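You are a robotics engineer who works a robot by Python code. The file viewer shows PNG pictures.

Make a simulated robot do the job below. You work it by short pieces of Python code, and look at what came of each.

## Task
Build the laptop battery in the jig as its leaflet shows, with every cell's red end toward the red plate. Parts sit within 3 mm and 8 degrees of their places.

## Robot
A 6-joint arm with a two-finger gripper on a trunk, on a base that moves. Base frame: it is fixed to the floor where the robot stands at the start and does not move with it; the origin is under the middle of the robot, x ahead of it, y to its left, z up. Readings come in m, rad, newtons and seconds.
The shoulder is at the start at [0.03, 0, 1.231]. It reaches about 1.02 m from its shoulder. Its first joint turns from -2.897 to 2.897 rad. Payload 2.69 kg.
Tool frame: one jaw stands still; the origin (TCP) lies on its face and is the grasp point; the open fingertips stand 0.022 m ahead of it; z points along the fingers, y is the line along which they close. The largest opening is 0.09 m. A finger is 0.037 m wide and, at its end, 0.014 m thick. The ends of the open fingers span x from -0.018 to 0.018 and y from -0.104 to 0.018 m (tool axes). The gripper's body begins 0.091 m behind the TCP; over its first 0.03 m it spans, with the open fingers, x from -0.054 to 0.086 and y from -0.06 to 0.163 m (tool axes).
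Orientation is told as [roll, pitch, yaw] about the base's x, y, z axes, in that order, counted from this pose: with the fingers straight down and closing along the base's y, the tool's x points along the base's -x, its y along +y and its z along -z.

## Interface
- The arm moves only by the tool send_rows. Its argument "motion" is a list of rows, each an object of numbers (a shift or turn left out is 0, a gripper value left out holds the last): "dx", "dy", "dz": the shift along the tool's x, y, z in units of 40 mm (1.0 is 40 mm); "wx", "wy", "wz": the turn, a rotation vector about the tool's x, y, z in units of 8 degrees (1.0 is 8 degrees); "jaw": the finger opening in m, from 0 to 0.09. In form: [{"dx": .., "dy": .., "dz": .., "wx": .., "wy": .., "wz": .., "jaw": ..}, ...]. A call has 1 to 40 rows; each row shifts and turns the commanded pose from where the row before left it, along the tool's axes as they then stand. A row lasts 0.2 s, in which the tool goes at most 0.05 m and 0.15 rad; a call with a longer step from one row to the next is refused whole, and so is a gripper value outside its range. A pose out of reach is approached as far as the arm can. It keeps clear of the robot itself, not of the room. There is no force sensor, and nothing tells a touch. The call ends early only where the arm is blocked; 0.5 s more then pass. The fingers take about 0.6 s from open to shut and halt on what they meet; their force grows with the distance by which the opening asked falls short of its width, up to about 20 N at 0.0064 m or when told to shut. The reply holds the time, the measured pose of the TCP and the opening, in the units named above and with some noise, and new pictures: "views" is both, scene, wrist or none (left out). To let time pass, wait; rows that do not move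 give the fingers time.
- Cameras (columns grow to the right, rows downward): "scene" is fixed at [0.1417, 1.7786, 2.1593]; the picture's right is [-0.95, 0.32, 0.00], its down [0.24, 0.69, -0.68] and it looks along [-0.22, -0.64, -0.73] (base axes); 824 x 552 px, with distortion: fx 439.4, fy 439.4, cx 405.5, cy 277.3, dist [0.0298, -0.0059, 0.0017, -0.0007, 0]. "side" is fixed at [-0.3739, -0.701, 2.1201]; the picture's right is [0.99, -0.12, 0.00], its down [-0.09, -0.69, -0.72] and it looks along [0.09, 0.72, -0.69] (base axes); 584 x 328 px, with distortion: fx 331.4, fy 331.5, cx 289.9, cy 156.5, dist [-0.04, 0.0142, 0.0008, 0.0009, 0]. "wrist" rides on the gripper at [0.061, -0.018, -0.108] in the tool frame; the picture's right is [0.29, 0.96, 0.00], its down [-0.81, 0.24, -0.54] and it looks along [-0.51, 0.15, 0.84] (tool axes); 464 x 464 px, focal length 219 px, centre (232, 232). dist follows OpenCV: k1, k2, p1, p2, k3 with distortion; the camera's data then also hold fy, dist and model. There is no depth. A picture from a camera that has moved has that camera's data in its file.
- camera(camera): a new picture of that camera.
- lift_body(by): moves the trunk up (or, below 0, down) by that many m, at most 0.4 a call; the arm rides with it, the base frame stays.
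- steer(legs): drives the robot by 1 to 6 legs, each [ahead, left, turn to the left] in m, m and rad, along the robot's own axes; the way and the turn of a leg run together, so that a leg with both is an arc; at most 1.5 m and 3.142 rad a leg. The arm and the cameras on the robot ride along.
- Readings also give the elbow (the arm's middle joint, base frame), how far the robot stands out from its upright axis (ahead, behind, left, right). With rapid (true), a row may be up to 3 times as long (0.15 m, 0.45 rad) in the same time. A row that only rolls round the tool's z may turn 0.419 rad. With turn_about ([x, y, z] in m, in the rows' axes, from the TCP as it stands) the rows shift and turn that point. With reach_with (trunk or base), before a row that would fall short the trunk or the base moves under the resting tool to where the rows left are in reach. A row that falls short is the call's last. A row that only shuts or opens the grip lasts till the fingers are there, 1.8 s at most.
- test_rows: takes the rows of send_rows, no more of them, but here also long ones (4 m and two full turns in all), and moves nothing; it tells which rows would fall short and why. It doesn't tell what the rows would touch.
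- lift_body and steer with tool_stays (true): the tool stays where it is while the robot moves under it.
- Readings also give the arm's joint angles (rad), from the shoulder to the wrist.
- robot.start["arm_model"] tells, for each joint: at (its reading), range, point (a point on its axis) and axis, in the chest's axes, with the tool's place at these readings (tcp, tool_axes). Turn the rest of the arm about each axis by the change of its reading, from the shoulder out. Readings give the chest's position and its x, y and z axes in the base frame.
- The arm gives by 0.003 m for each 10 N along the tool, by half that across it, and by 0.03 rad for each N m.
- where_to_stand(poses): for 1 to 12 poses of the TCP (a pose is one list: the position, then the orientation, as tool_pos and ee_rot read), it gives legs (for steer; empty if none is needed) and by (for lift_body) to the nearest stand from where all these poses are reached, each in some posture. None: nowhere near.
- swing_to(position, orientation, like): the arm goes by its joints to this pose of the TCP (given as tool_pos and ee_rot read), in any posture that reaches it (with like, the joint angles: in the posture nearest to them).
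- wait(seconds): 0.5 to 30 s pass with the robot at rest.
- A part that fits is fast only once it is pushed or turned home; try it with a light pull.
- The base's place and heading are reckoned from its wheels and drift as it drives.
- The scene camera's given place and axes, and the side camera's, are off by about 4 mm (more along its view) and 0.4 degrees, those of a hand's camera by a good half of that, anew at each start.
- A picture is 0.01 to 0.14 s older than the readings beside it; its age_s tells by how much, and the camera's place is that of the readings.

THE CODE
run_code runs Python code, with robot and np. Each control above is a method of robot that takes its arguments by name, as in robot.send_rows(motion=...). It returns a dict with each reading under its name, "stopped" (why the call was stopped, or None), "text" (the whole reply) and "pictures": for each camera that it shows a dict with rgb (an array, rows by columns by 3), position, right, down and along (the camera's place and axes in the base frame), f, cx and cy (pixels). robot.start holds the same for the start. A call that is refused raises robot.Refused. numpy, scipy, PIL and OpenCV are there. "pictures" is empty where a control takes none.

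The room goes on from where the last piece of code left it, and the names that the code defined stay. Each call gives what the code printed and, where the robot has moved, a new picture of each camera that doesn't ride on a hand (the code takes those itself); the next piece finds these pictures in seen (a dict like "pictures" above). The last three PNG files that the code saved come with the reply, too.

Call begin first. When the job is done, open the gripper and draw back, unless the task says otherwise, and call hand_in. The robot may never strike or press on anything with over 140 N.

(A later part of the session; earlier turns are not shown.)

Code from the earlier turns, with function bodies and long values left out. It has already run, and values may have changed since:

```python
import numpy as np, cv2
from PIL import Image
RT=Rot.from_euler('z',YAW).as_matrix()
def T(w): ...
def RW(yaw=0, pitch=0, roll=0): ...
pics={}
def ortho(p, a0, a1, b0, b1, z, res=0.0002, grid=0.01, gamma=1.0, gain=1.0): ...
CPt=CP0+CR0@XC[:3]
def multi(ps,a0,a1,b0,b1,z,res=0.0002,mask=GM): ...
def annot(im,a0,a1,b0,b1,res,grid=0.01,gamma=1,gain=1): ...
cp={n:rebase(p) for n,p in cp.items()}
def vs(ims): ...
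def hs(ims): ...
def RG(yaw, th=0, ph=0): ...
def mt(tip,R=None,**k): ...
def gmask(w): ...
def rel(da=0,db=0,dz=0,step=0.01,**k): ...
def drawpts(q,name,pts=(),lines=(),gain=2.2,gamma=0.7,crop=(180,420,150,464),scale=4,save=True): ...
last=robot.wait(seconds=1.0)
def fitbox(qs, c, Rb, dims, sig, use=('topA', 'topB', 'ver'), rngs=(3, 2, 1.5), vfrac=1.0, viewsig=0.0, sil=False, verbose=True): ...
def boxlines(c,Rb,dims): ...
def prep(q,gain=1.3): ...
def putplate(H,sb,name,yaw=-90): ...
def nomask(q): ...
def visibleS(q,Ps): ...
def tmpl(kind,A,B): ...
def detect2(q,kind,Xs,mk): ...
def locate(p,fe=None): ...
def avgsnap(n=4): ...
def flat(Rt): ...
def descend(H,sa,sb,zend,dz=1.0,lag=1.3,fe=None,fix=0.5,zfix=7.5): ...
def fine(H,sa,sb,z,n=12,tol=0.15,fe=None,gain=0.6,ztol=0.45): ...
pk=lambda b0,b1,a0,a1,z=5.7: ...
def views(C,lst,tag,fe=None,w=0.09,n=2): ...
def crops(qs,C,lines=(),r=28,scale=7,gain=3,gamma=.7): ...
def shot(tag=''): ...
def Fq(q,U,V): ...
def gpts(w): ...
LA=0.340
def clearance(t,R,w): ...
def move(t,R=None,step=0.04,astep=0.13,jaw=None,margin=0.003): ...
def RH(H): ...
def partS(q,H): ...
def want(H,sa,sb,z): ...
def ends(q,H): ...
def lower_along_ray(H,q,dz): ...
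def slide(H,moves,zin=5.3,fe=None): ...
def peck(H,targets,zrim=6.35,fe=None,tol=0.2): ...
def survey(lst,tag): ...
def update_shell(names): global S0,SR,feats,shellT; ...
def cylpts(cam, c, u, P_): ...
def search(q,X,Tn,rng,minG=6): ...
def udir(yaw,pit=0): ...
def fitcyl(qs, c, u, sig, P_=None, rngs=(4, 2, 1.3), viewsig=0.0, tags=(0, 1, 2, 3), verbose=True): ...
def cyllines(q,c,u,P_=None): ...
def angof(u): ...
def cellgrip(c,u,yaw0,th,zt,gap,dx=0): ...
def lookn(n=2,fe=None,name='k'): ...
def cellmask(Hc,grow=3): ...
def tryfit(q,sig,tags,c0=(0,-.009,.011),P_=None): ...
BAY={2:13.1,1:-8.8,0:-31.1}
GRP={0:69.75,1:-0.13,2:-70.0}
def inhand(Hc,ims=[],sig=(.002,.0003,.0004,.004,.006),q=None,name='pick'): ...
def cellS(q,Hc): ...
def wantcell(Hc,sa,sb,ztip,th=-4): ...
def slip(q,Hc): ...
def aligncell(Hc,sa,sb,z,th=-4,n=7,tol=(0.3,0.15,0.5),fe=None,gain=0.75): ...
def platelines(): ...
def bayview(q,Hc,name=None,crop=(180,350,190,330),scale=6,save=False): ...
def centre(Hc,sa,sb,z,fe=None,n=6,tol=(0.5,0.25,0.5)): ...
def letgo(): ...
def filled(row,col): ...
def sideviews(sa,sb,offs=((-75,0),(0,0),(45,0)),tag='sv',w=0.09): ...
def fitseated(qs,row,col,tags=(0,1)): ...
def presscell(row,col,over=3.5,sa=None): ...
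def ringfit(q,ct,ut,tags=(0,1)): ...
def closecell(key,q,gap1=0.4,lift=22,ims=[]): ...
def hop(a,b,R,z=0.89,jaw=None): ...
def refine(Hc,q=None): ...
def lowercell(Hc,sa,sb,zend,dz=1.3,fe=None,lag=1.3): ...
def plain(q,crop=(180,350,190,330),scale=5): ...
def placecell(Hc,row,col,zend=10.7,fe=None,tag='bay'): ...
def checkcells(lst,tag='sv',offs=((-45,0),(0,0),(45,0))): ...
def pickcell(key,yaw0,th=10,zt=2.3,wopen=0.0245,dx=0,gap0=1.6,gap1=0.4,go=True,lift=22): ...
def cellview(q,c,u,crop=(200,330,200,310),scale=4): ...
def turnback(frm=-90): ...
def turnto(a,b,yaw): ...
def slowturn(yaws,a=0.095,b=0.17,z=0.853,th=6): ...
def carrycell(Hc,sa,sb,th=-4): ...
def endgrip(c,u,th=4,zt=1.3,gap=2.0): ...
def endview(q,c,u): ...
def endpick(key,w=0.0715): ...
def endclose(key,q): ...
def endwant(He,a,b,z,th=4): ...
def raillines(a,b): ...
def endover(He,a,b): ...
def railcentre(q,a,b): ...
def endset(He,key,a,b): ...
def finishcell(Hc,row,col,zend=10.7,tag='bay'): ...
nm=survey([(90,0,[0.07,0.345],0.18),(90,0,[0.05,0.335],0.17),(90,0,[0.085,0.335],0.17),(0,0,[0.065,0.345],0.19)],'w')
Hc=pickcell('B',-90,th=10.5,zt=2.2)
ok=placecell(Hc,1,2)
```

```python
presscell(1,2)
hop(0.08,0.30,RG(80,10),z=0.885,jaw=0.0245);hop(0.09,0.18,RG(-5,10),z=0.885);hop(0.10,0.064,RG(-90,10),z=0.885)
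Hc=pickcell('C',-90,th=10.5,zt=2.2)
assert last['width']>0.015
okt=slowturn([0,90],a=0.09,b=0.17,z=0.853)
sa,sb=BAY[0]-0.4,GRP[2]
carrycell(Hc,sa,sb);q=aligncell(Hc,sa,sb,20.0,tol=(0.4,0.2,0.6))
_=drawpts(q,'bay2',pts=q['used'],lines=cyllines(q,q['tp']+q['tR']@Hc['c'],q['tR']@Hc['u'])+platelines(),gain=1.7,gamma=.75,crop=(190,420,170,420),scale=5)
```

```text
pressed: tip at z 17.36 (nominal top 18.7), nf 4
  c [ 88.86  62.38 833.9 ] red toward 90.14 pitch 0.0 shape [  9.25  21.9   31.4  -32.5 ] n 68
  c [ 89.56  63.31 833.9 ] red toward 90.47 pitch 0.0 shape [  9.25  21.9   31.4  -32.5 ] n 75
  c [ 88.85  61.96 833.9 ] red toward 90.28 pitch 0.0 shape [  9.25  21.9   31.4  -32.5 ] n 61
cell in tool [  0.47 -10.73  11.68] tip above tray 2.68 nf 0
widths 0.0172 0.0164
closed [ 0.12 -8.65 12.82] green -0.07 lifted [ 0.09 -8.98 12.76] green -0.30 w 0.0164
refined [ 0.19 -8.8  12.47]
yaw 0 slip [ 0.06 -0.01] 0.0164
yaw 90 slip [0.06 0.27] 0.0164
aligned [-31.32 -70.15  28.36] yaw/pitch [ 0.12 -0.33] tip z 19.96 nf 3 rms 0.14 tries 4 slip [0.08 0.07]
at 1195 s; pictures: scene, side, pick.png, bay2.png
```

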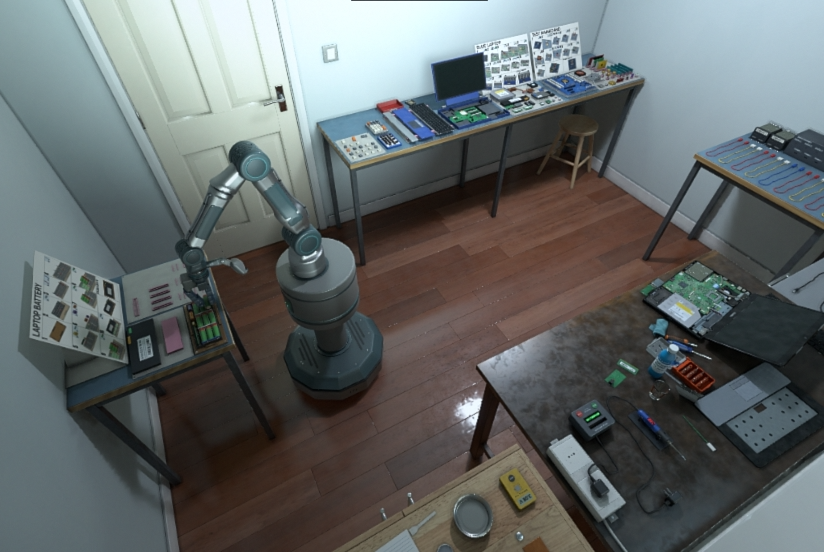

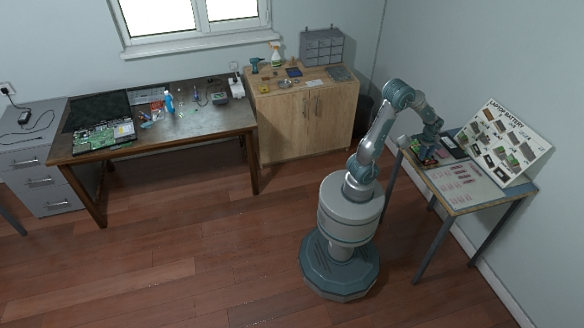

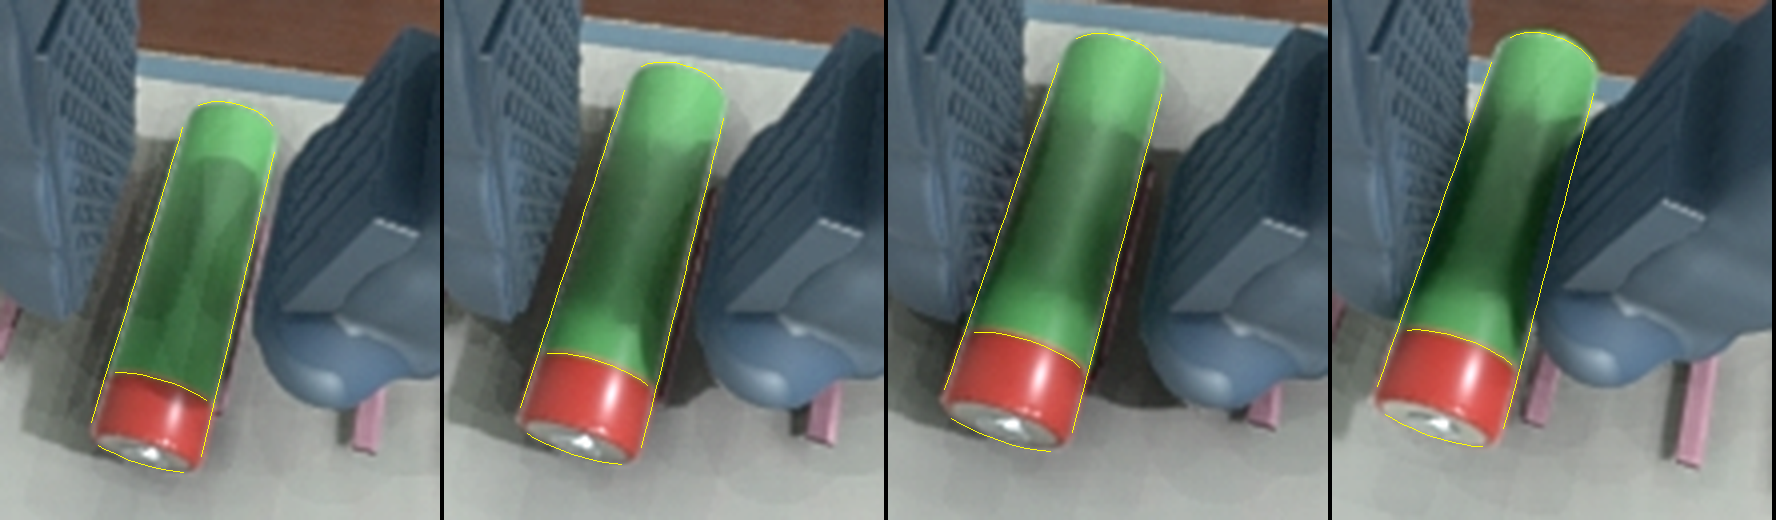

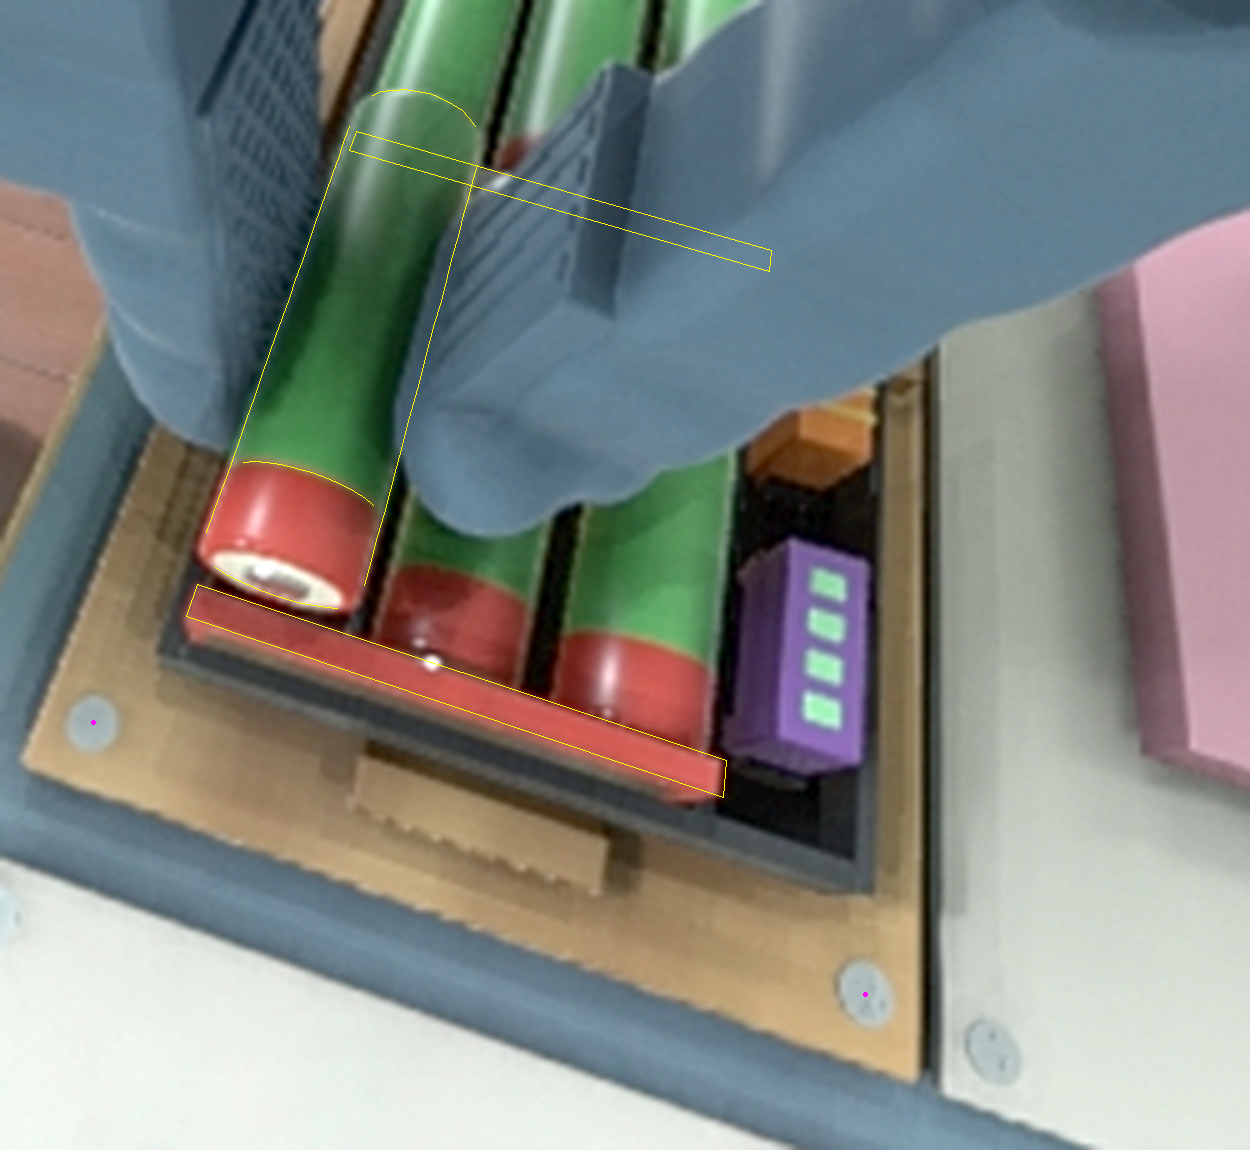

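```python
ok=finishcell(Hc,0,2,zend=12.9)
if ok: o=checkcells([(0,2),(1,2),(2,2)])
```

```text
want 18.7 tip 18.90 [-31.71 -70.28  27.29] [ 0.1 -0.3] slip [0.   0.07] nf 3 w 0.0164
  want 17.4 tip 17.41 [-31.72 -69.62  25.81] [ 0.1 -0.3] slip [-0.04 -0.11] nf 3 w 0.0164
  want 16.1 tip 16.10 [-32.22 -69.7   24.5 ] [ 0.1 -0.3] slip [-0.03 -0.38] nf 3 w 0.0164
  want 14.8 tip 14.69 [-31.76 -70.33  23.09] [ 0.1 -0.2] slip [-0.02 -0.36] nf 3 w 0.0164
  want 13.5 tip 13.36 [-31.93 -69.64  21.75] [ 0.1 -0.2] slip [-0.01 -0.36] nf 3 w 0.0164
  want 12.9 tip 13.19 [-31.53 -70.17  21.57] [ 0.1 -0.3] slip [-0.01 -0.36] nf 3 w 0.0164
centred [-31.53 -70.16  21.57] tip 13.19 nf 3 tries 1
open 0.02
nf [2, 3, 3]
cell 0 2 [-29.79 -70.61  12.66] yaw/pitch [ 0.  -0.3]
cell 1 2 [ -8.92 -69.82  10.92] yaw/pitch [ 0.  -0.1]
cell 2 2 [ 13.92 -70.61  11.06] yaw/pitch [ 0.1 -0.2]
at 1203 s; pictures: scene, side, bay.png, sv.png
```

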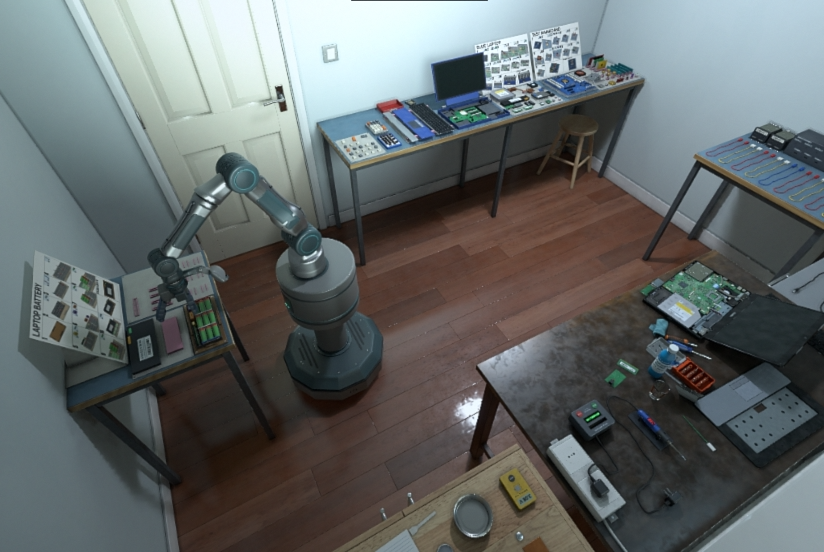

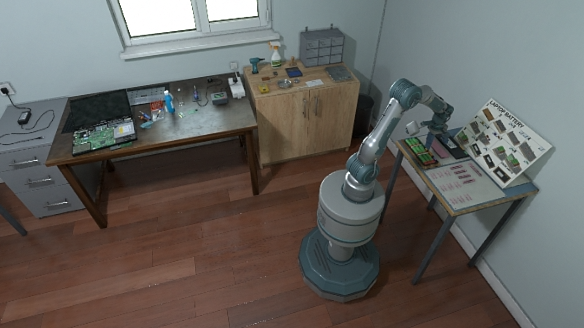

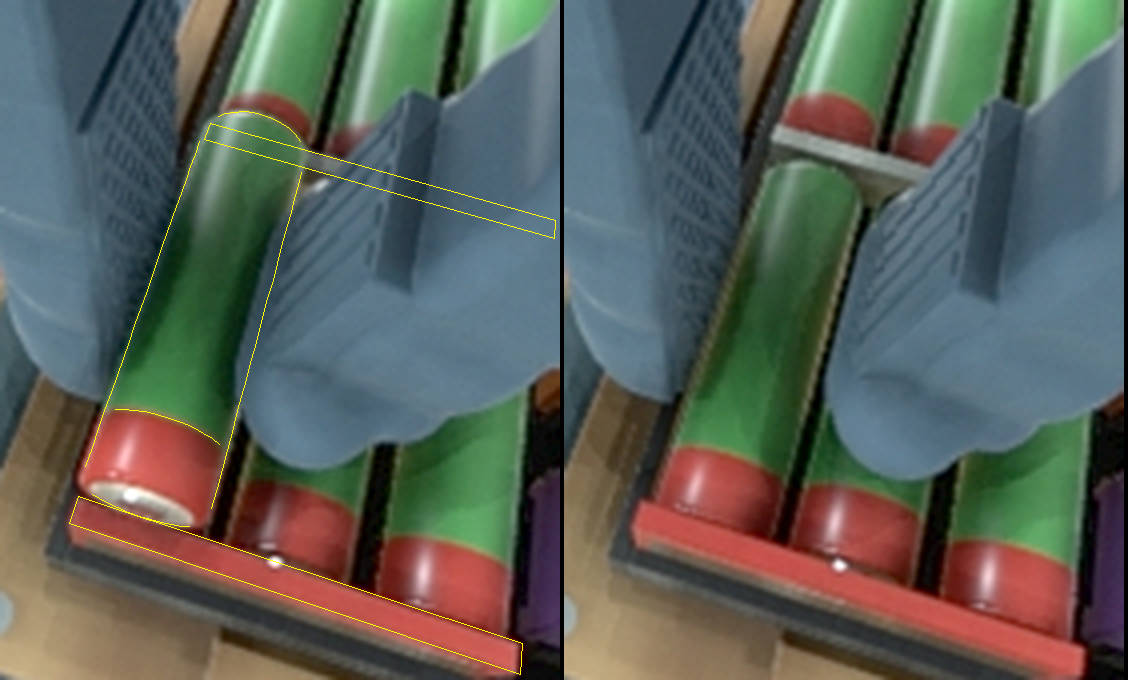

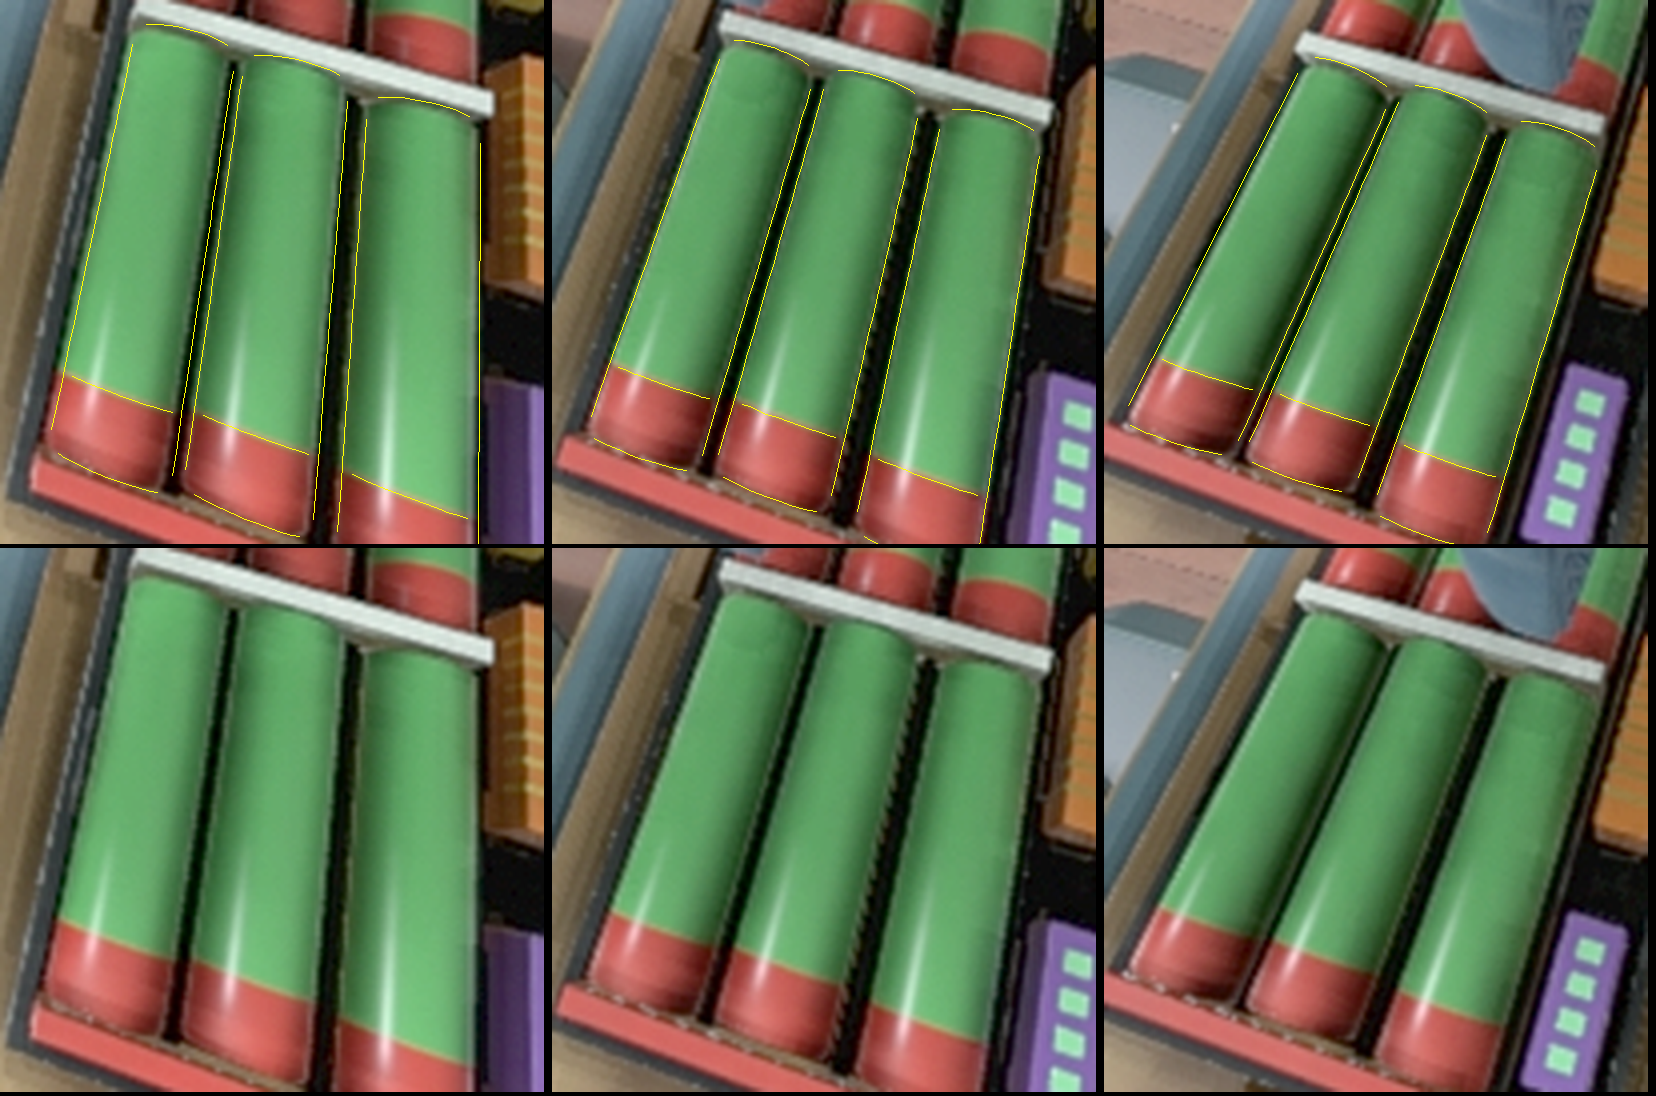

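```python
presscell(0,2,sa=-30.3)
hop(0.07,0.38,RW(90),z=0.89,jaw=0.09)
nm=survey([(90,0,[0.075,0.35],0.19),(90,0,[0.075,0.42],0.19),(90,0,[0.075,0.49],0.19),(0,0,[0.075,0.49],0.2),(0,0,[0.075,0.42],0.2),(0,0,[0.075,0.35],0.2),(0,0,[0.16,0.35],0.2),(0,0,[0.16,0.42],0.2),(0,0,[0.16,0.50],0.2)],'x')
for n in nm: cp[n]=locate(pics[n]);print(n,cp[n]['nf'],end='; ')
ims=multi([cp[n] for n in nm[:6]],0.02,0.14,0.295,0.555,0.8495,res=0.0002,mask=gmask(0.09))
annot(np.nanmedian(ims,0),0.02,0.14,0.295,0.555,0.0002,gain=1.5,gamma=.85).save('pack.png')
ims=multi([cp[n] for n in nm[6:]],0.13,0.36,0.28,0.57,0.8355,res=0.00025,mask=gmask(0.09))
annot(np.nanmedian(ims,0),0.13,0.36,0.28,0.57,0.00025,gain=1.5,gamma=.85).save('lid.png')
print([k for k in pics])
```

```text
pressed: tip at z 17.44 (nominal top 18.7), nf 3
x0 3; x1 0; x2 1; x3 2; x4 4; x5 5; x6 3; x7 4; x8 1; ['v0', 'v1', 'v2', 'l3', 'P4', 'P3', 'P2', 'P1', 'P5', 'P6', 'P7', 'P8', 'P12', 'P11', 'P10', 'P9', 's1', 's2', 's3', 's4', 's5', 's6', 'c0', 'c1', 'c2', 'c3', 'c4', 'c5', 'c6', 'c7', 'c8', 'c9', 'c10', 'c11', 'c12', 'c13', 'c14', 'c15', 'c16', 'f90', 'f60', 'f40', 'f20', 'f10', 'f0', 'prof40', 'prof28', 'prof18', 'prof10', 'prof4', 'prof0', 'prof30', 'prof50', 'prof70', 'prof90', 'face45w18', 'face90w18', 'face90w90', 't', 'g0', 'g1', 'g2', 'g3', 'g4', 'g5', 'g6', 'g7', 'g8', 'g9', 'g10', 'g11', 'g12', 't0', 't1', 't2', 't3', 't4', 't5', 't6', 't7', 't8', 't9', 't10', 't11', 't12', 't13', 't14', 't15', 't16', 't17', 't18', 't19', 'ob1', 'ob2', 'ob3', 'h0', 'h1', 'h2', 'h3', 'h4', 'h5', 'h6', 'h7', 'h8', 'h9', 'h10', 'h11', 'h12', 'k', 'y0', 'y1', 'y2', 'y3', 'u0', 'u1', 'u2', 'u3', 'u4', 'u5', 'u6', 'u7', 'u8', 'now', 'w0', 'w1', 'w2', 'w3', 'w4', 'x0', 'x1', 'x2', 'x3', 'x4', 'x5', 'x6', 'x7', 'x8']
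at 1220 s; pictures: scene, side, pack.png, lid.png
```

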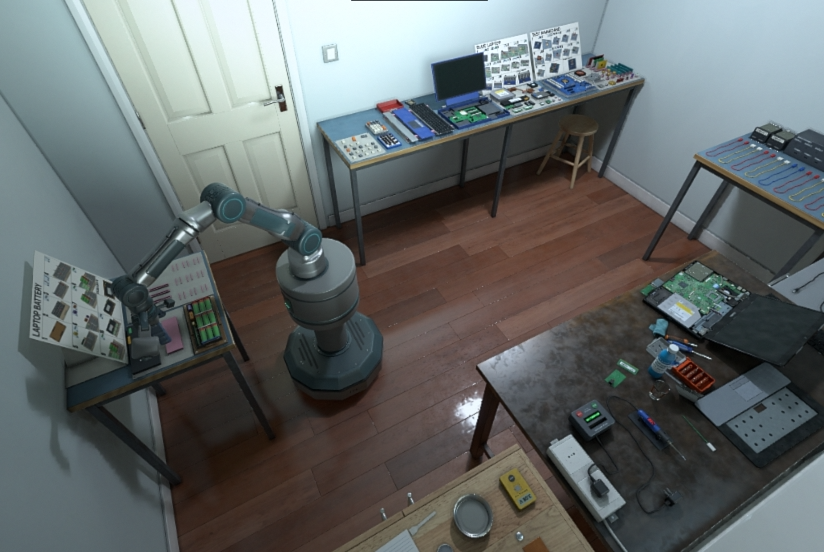

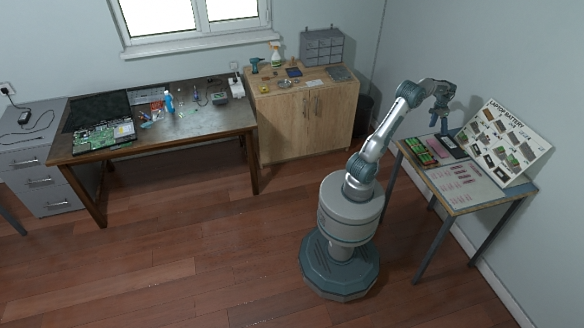

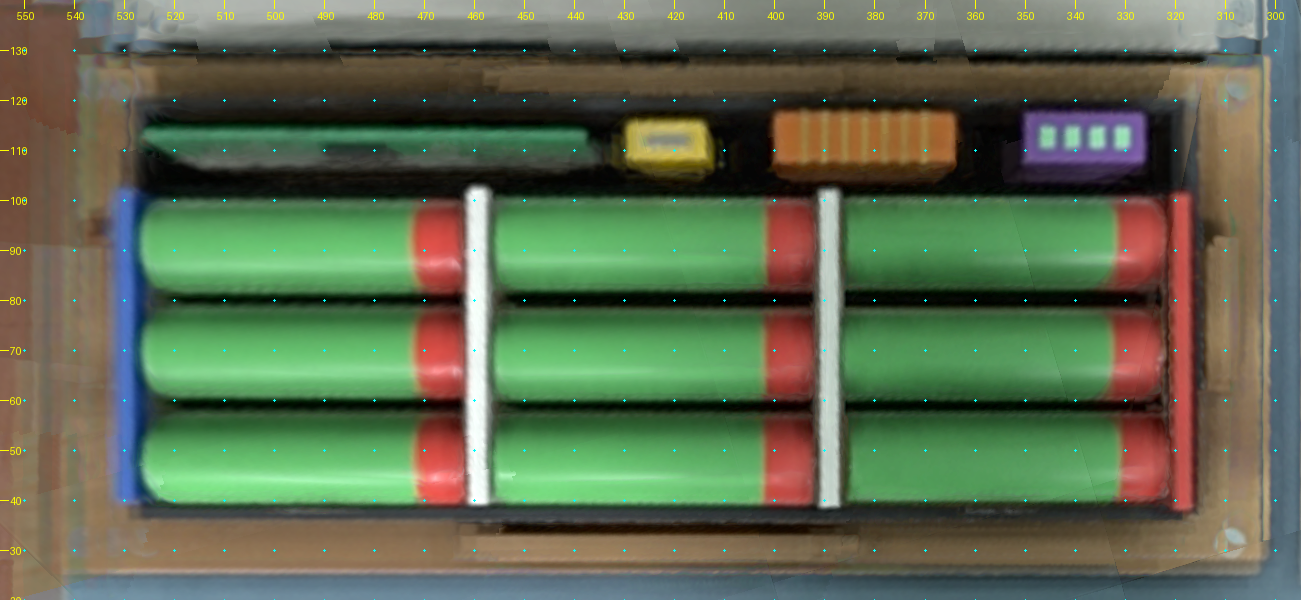

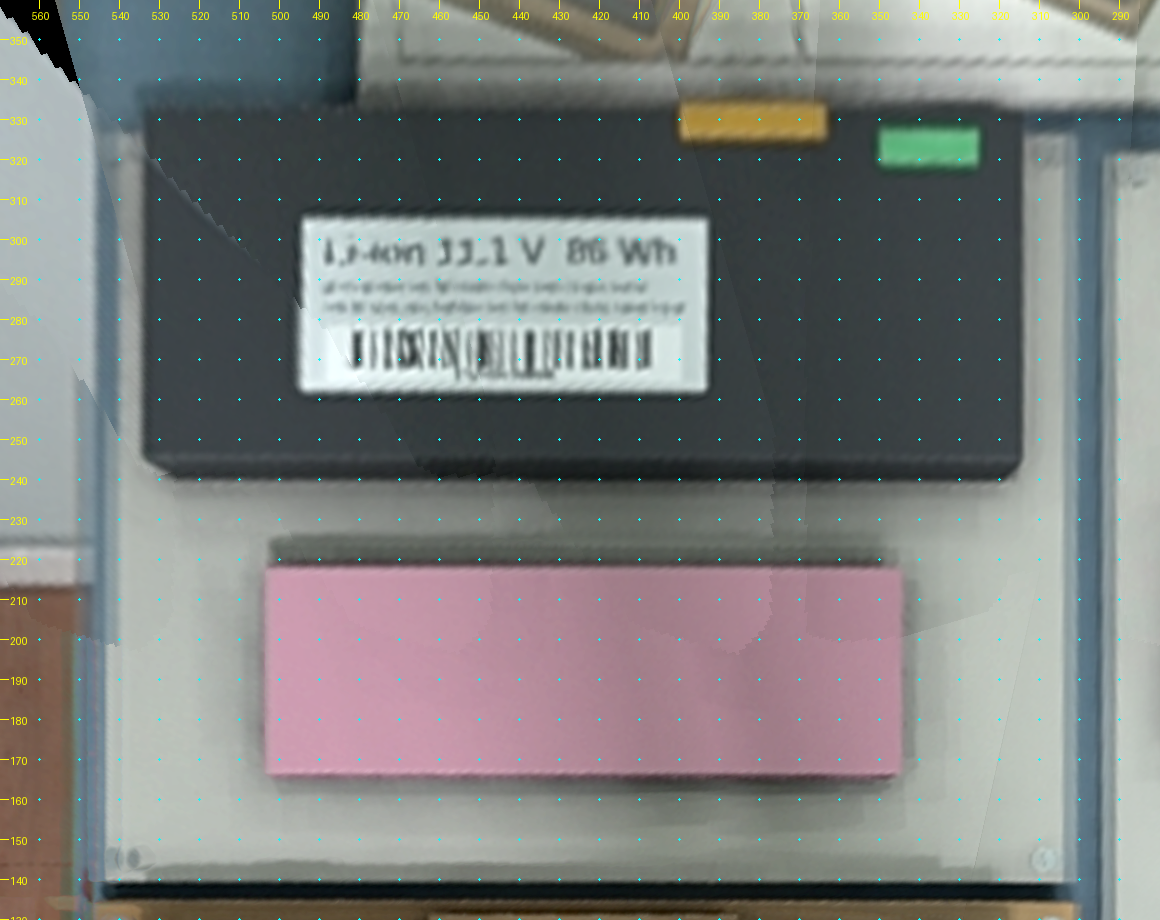

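```python
print('LA',LA)
rs_=[robot.camera(camera='wrist') for i in range(8)]
print('cam sd',(np.std([r['pictures']['wrist']['position'] for r in rs_],0)*1000).round(2),[k for k in rs_[0]])
if 'tool_pos' in rs_[0]: print('tool sd',(np.std([r['tool_pos'] for r in rs_],0)*1000).round(2),np.degrees(np.std([r['ee_rot'] for r in rs_],0)).round(2))
def big(p,crop,scale=3,gain=1.2): 
    im=p['rgb'][::-1,::-1][crop[0]:crop[1],crop[2]:crop[3]];return np.array(Image.fromarray(np.clip(im*gain,0,255).astype(np.uint8)).resize((im.shape[1]*scale,im.shape[0]*scale),Image.LANCZOS))
Image.fromarray(hs([big(pics[k],(0,464,0,464),2) for k in('P9','P10')])).save('leaf.png')
Image.fromarray(hs([big(pics[k],(150,464,60,464),2,gain=2.5) for k in('x6','x8')])).save('lidraw.png')
```

```text
LA 0.34
cam sd [0. 0. 0.] ['stopped', 'text', 'taken', 'pictures']
at 1220 s; pictures: leaf.png, lidraw.png
```

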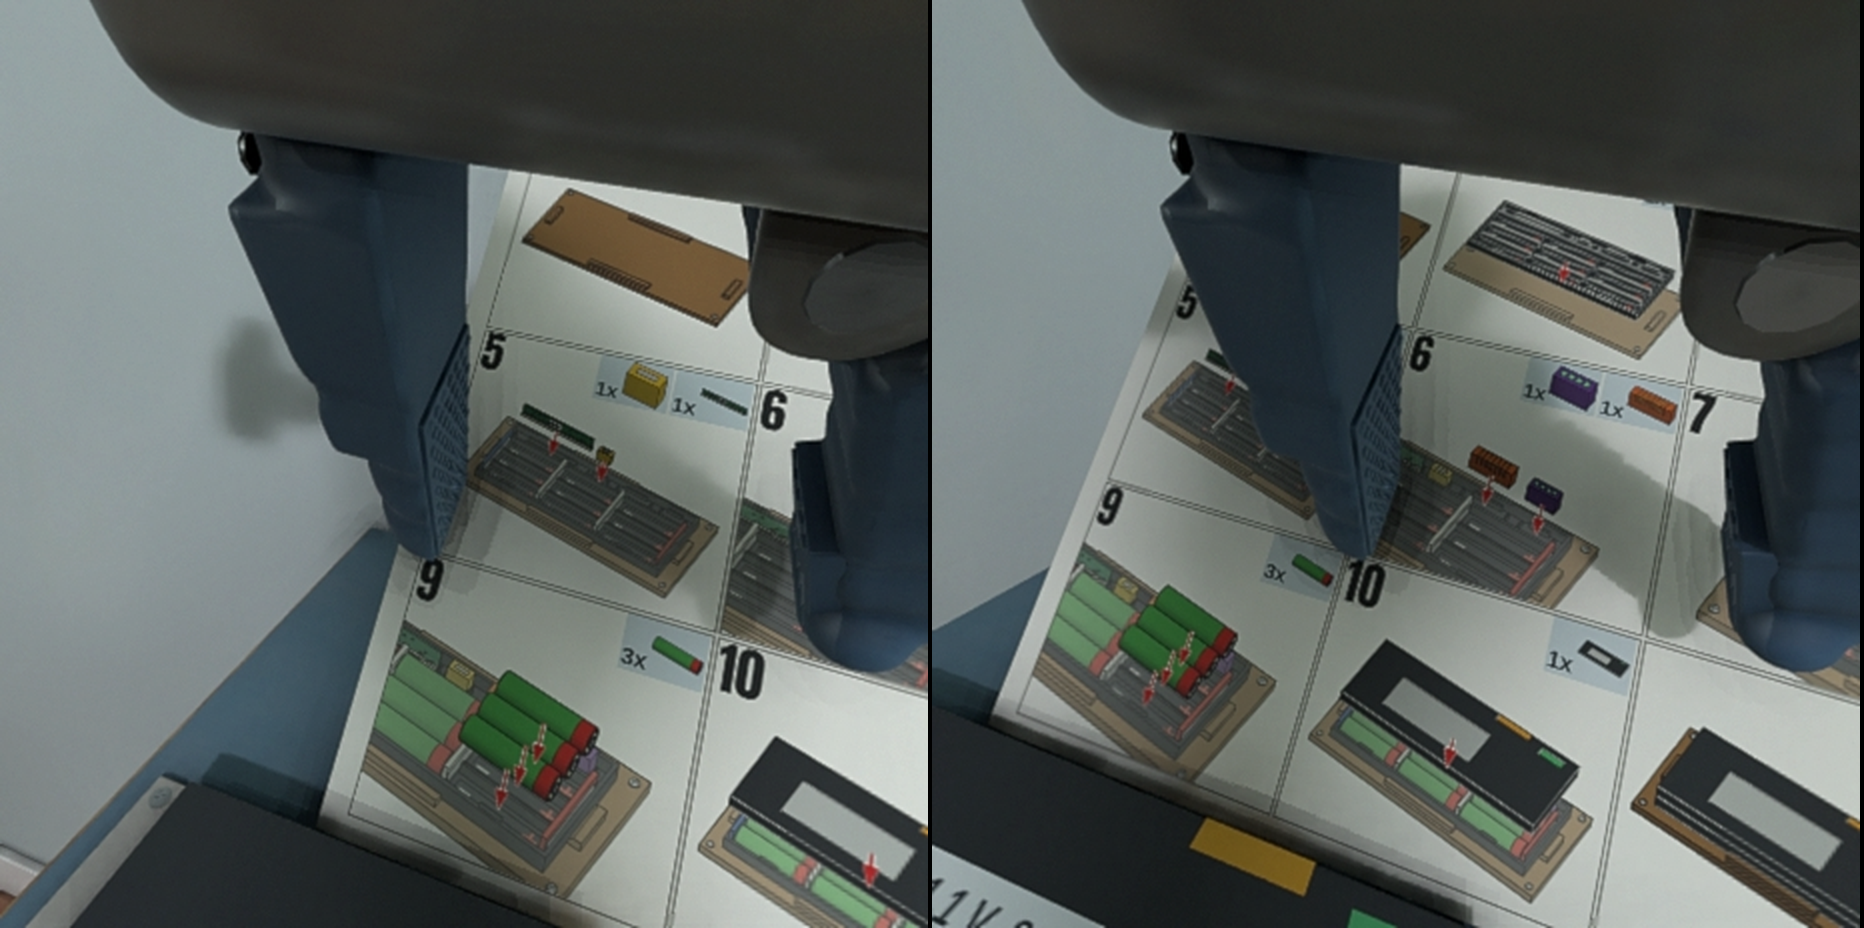

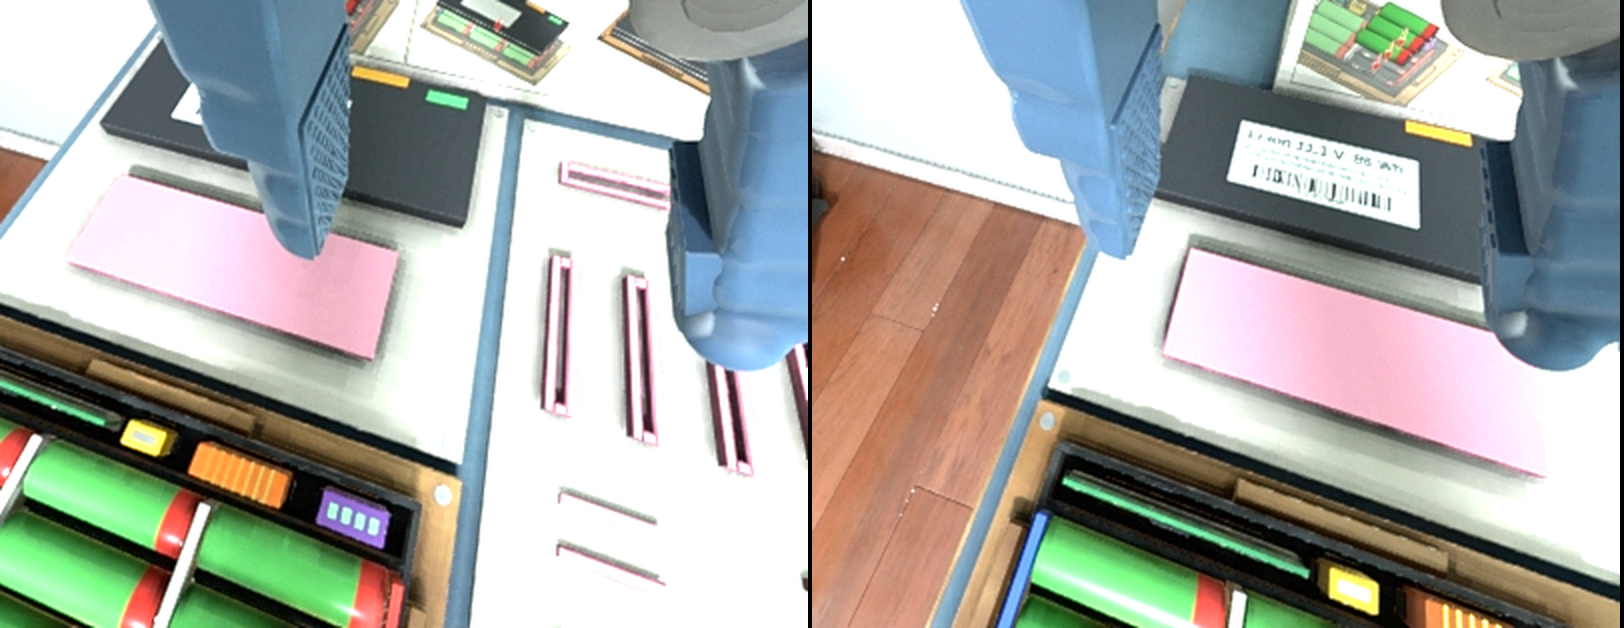

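```python
hop(0.20,0.45,RW(45),z=0.90,jaw=0.015);hop(0.24,0.42,RW(90),z=0.89)
qs=[]
for i,(a,b,th) in enumerate([(0.305,0.40,0),(0.30,0.47,0),(0.23,0.40,0),(0.30,0.54,0)]):
    mt([a,b,0.875],RG(90,th));q=lookn(3,name='lg%d'%i);qs.append(q);print(q['nf'],T(q['position']).round(3))
Image.fromarray(vs([np.array(ortho(qs[0],0.31,0.37,0.30,0.42,0.822,res=0.00012,gain=1.5,grid=0.005)),np.array(ortho(qs[1],0.31,0.37,0.37,0.49,0.822,res=0.00012,gain=1.5,grid=0.005))])).save('gap.png')
Image.fromarray(hs([big(qs[k],(150,464,100,464),2,gain=1.8) for k in(0,3)])).save('lidraw.png')
```

```text
1 [0.327 0.339 1.011]
1 [0.323 0.409 1.01 ]
3 [0.252 0.339 1.01 ]
1 [0.324 0.48  1.009]
at 1228 s; pictures: scene, side, gap.png, lidraw.png
```

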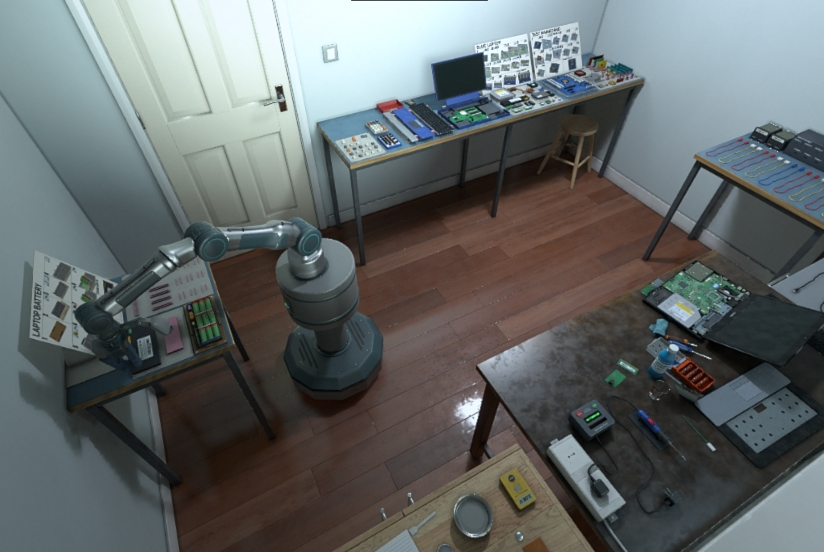

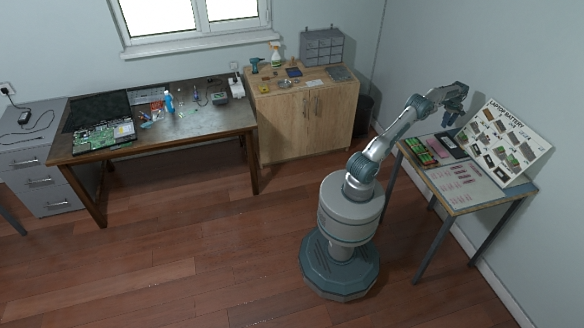

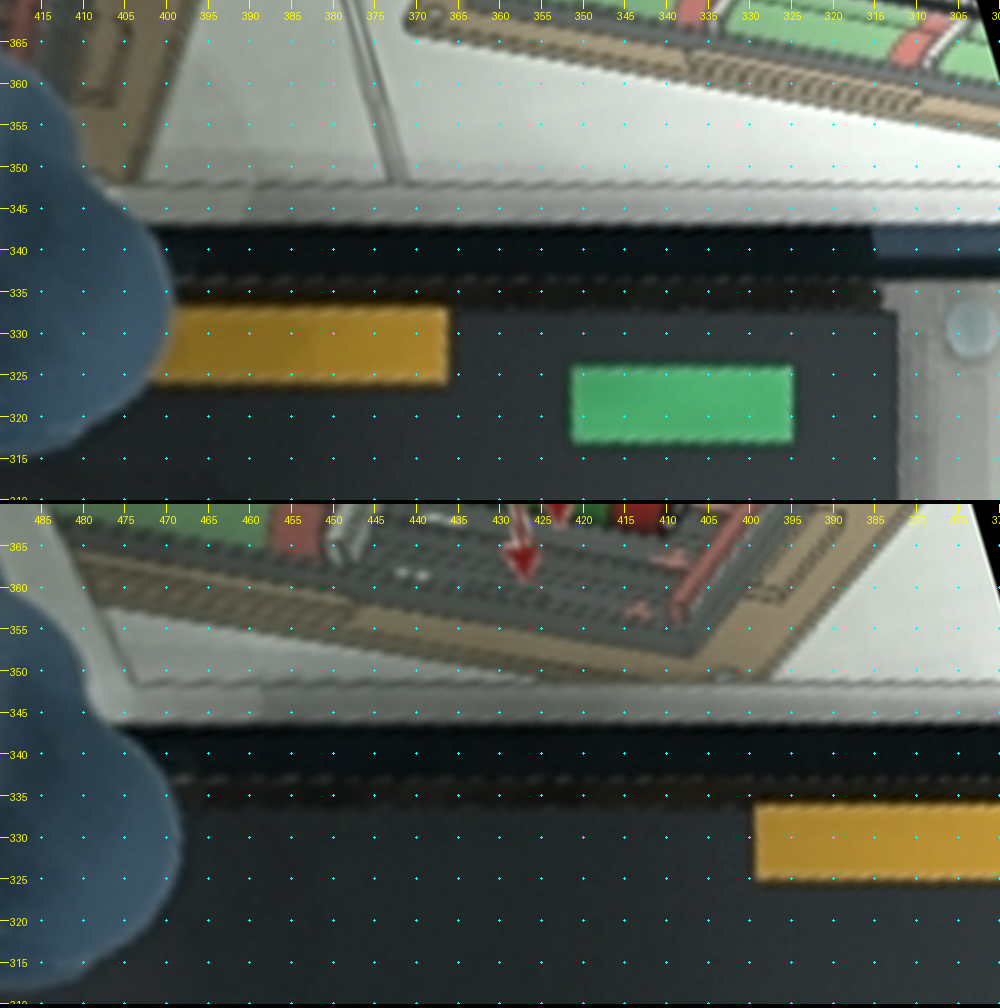

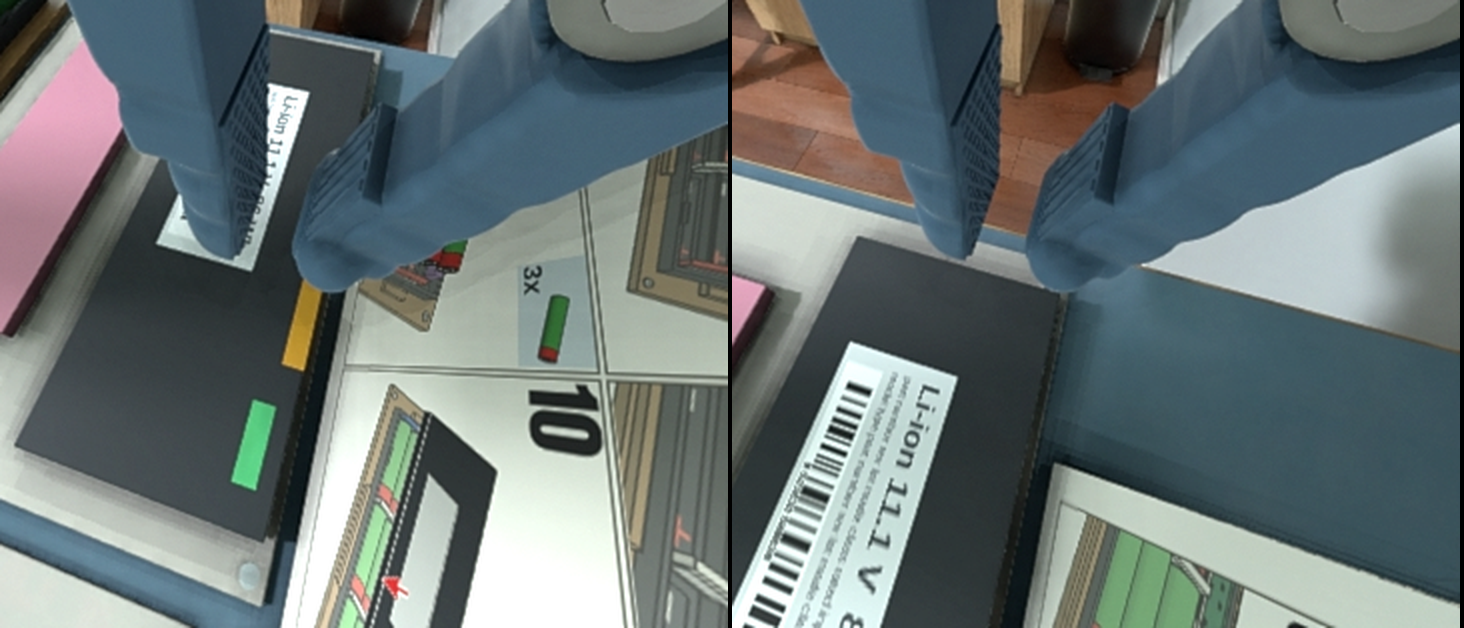

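```python
hop(0.25,0.50,RW(45),z=0.885);hop(0.25,0.50,RW(0),z=0.885)
def camat(a,b,z,R,w=None,name='k',n=3,fe=None):
    move(np.array([a,b,z])-(RT.T@R)@CPt,R,jaw=w);return lookn(n,fe,name)
ql=[camat(0.2445,0.533,1.0,RW(0),0.09,'le0'),camat(0.2445,0.46,1.0,RW(0),0.09,'le1'),camat(0.2445,0.40,1.0,RW(0),0.09,'le2'),camat(0.2445,0.315,1.0,RW(0),0.09,'le3')]
ql+=[cp['lg0'],cp['lg2'],cp['lg3']]
I3=np.eye(3)
for q in ql: prep(q,1.0)
LB=fitbox(ql,[0.283,0.444,0.8365],I3,[0.0425,0.1005,0.0001],[.002,.002,.001,.003,.003,.01,.002,.002,0],use=('topA','topB'),viewsig=0.0004)
for q in ql: prep(q,2.0)
LD=fitbox(ql,[0.2882,0.424,LB[0][2]],LB[1],[0.0873,0.2183,0.012],[.001,.001,.0002,.002,.002,.002,.001,.001,0.0003],use=('topA','topB','botA','botB'),sil=True,viewsig=0.0004,rngs=(2,1.5,1.2))
Image.fromarray(vs([hs([drawpts(q,'',lines=boxlines(*LD)+boxlines(*LB),gain=2,crop=(170,464,30,464),scale=2,save=False) for q in ql[i:i+2]]) for i in(0,2)])).save('lidfit.png')
```

```text
c [282.46 444.12 837.25] rot [-0.05 -0.12 -0.04] dims [ 42.44 100.6    0.1 ] n 710 med px 0.06
  c [288.52 424.02 836.93] rot [ 0.1  -0.25 -0.03] dims [ 87.65 218.84  12.  ] n 1299 med px 0.17
at 1237 s; pictures: scene, side, lidfit.png
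```

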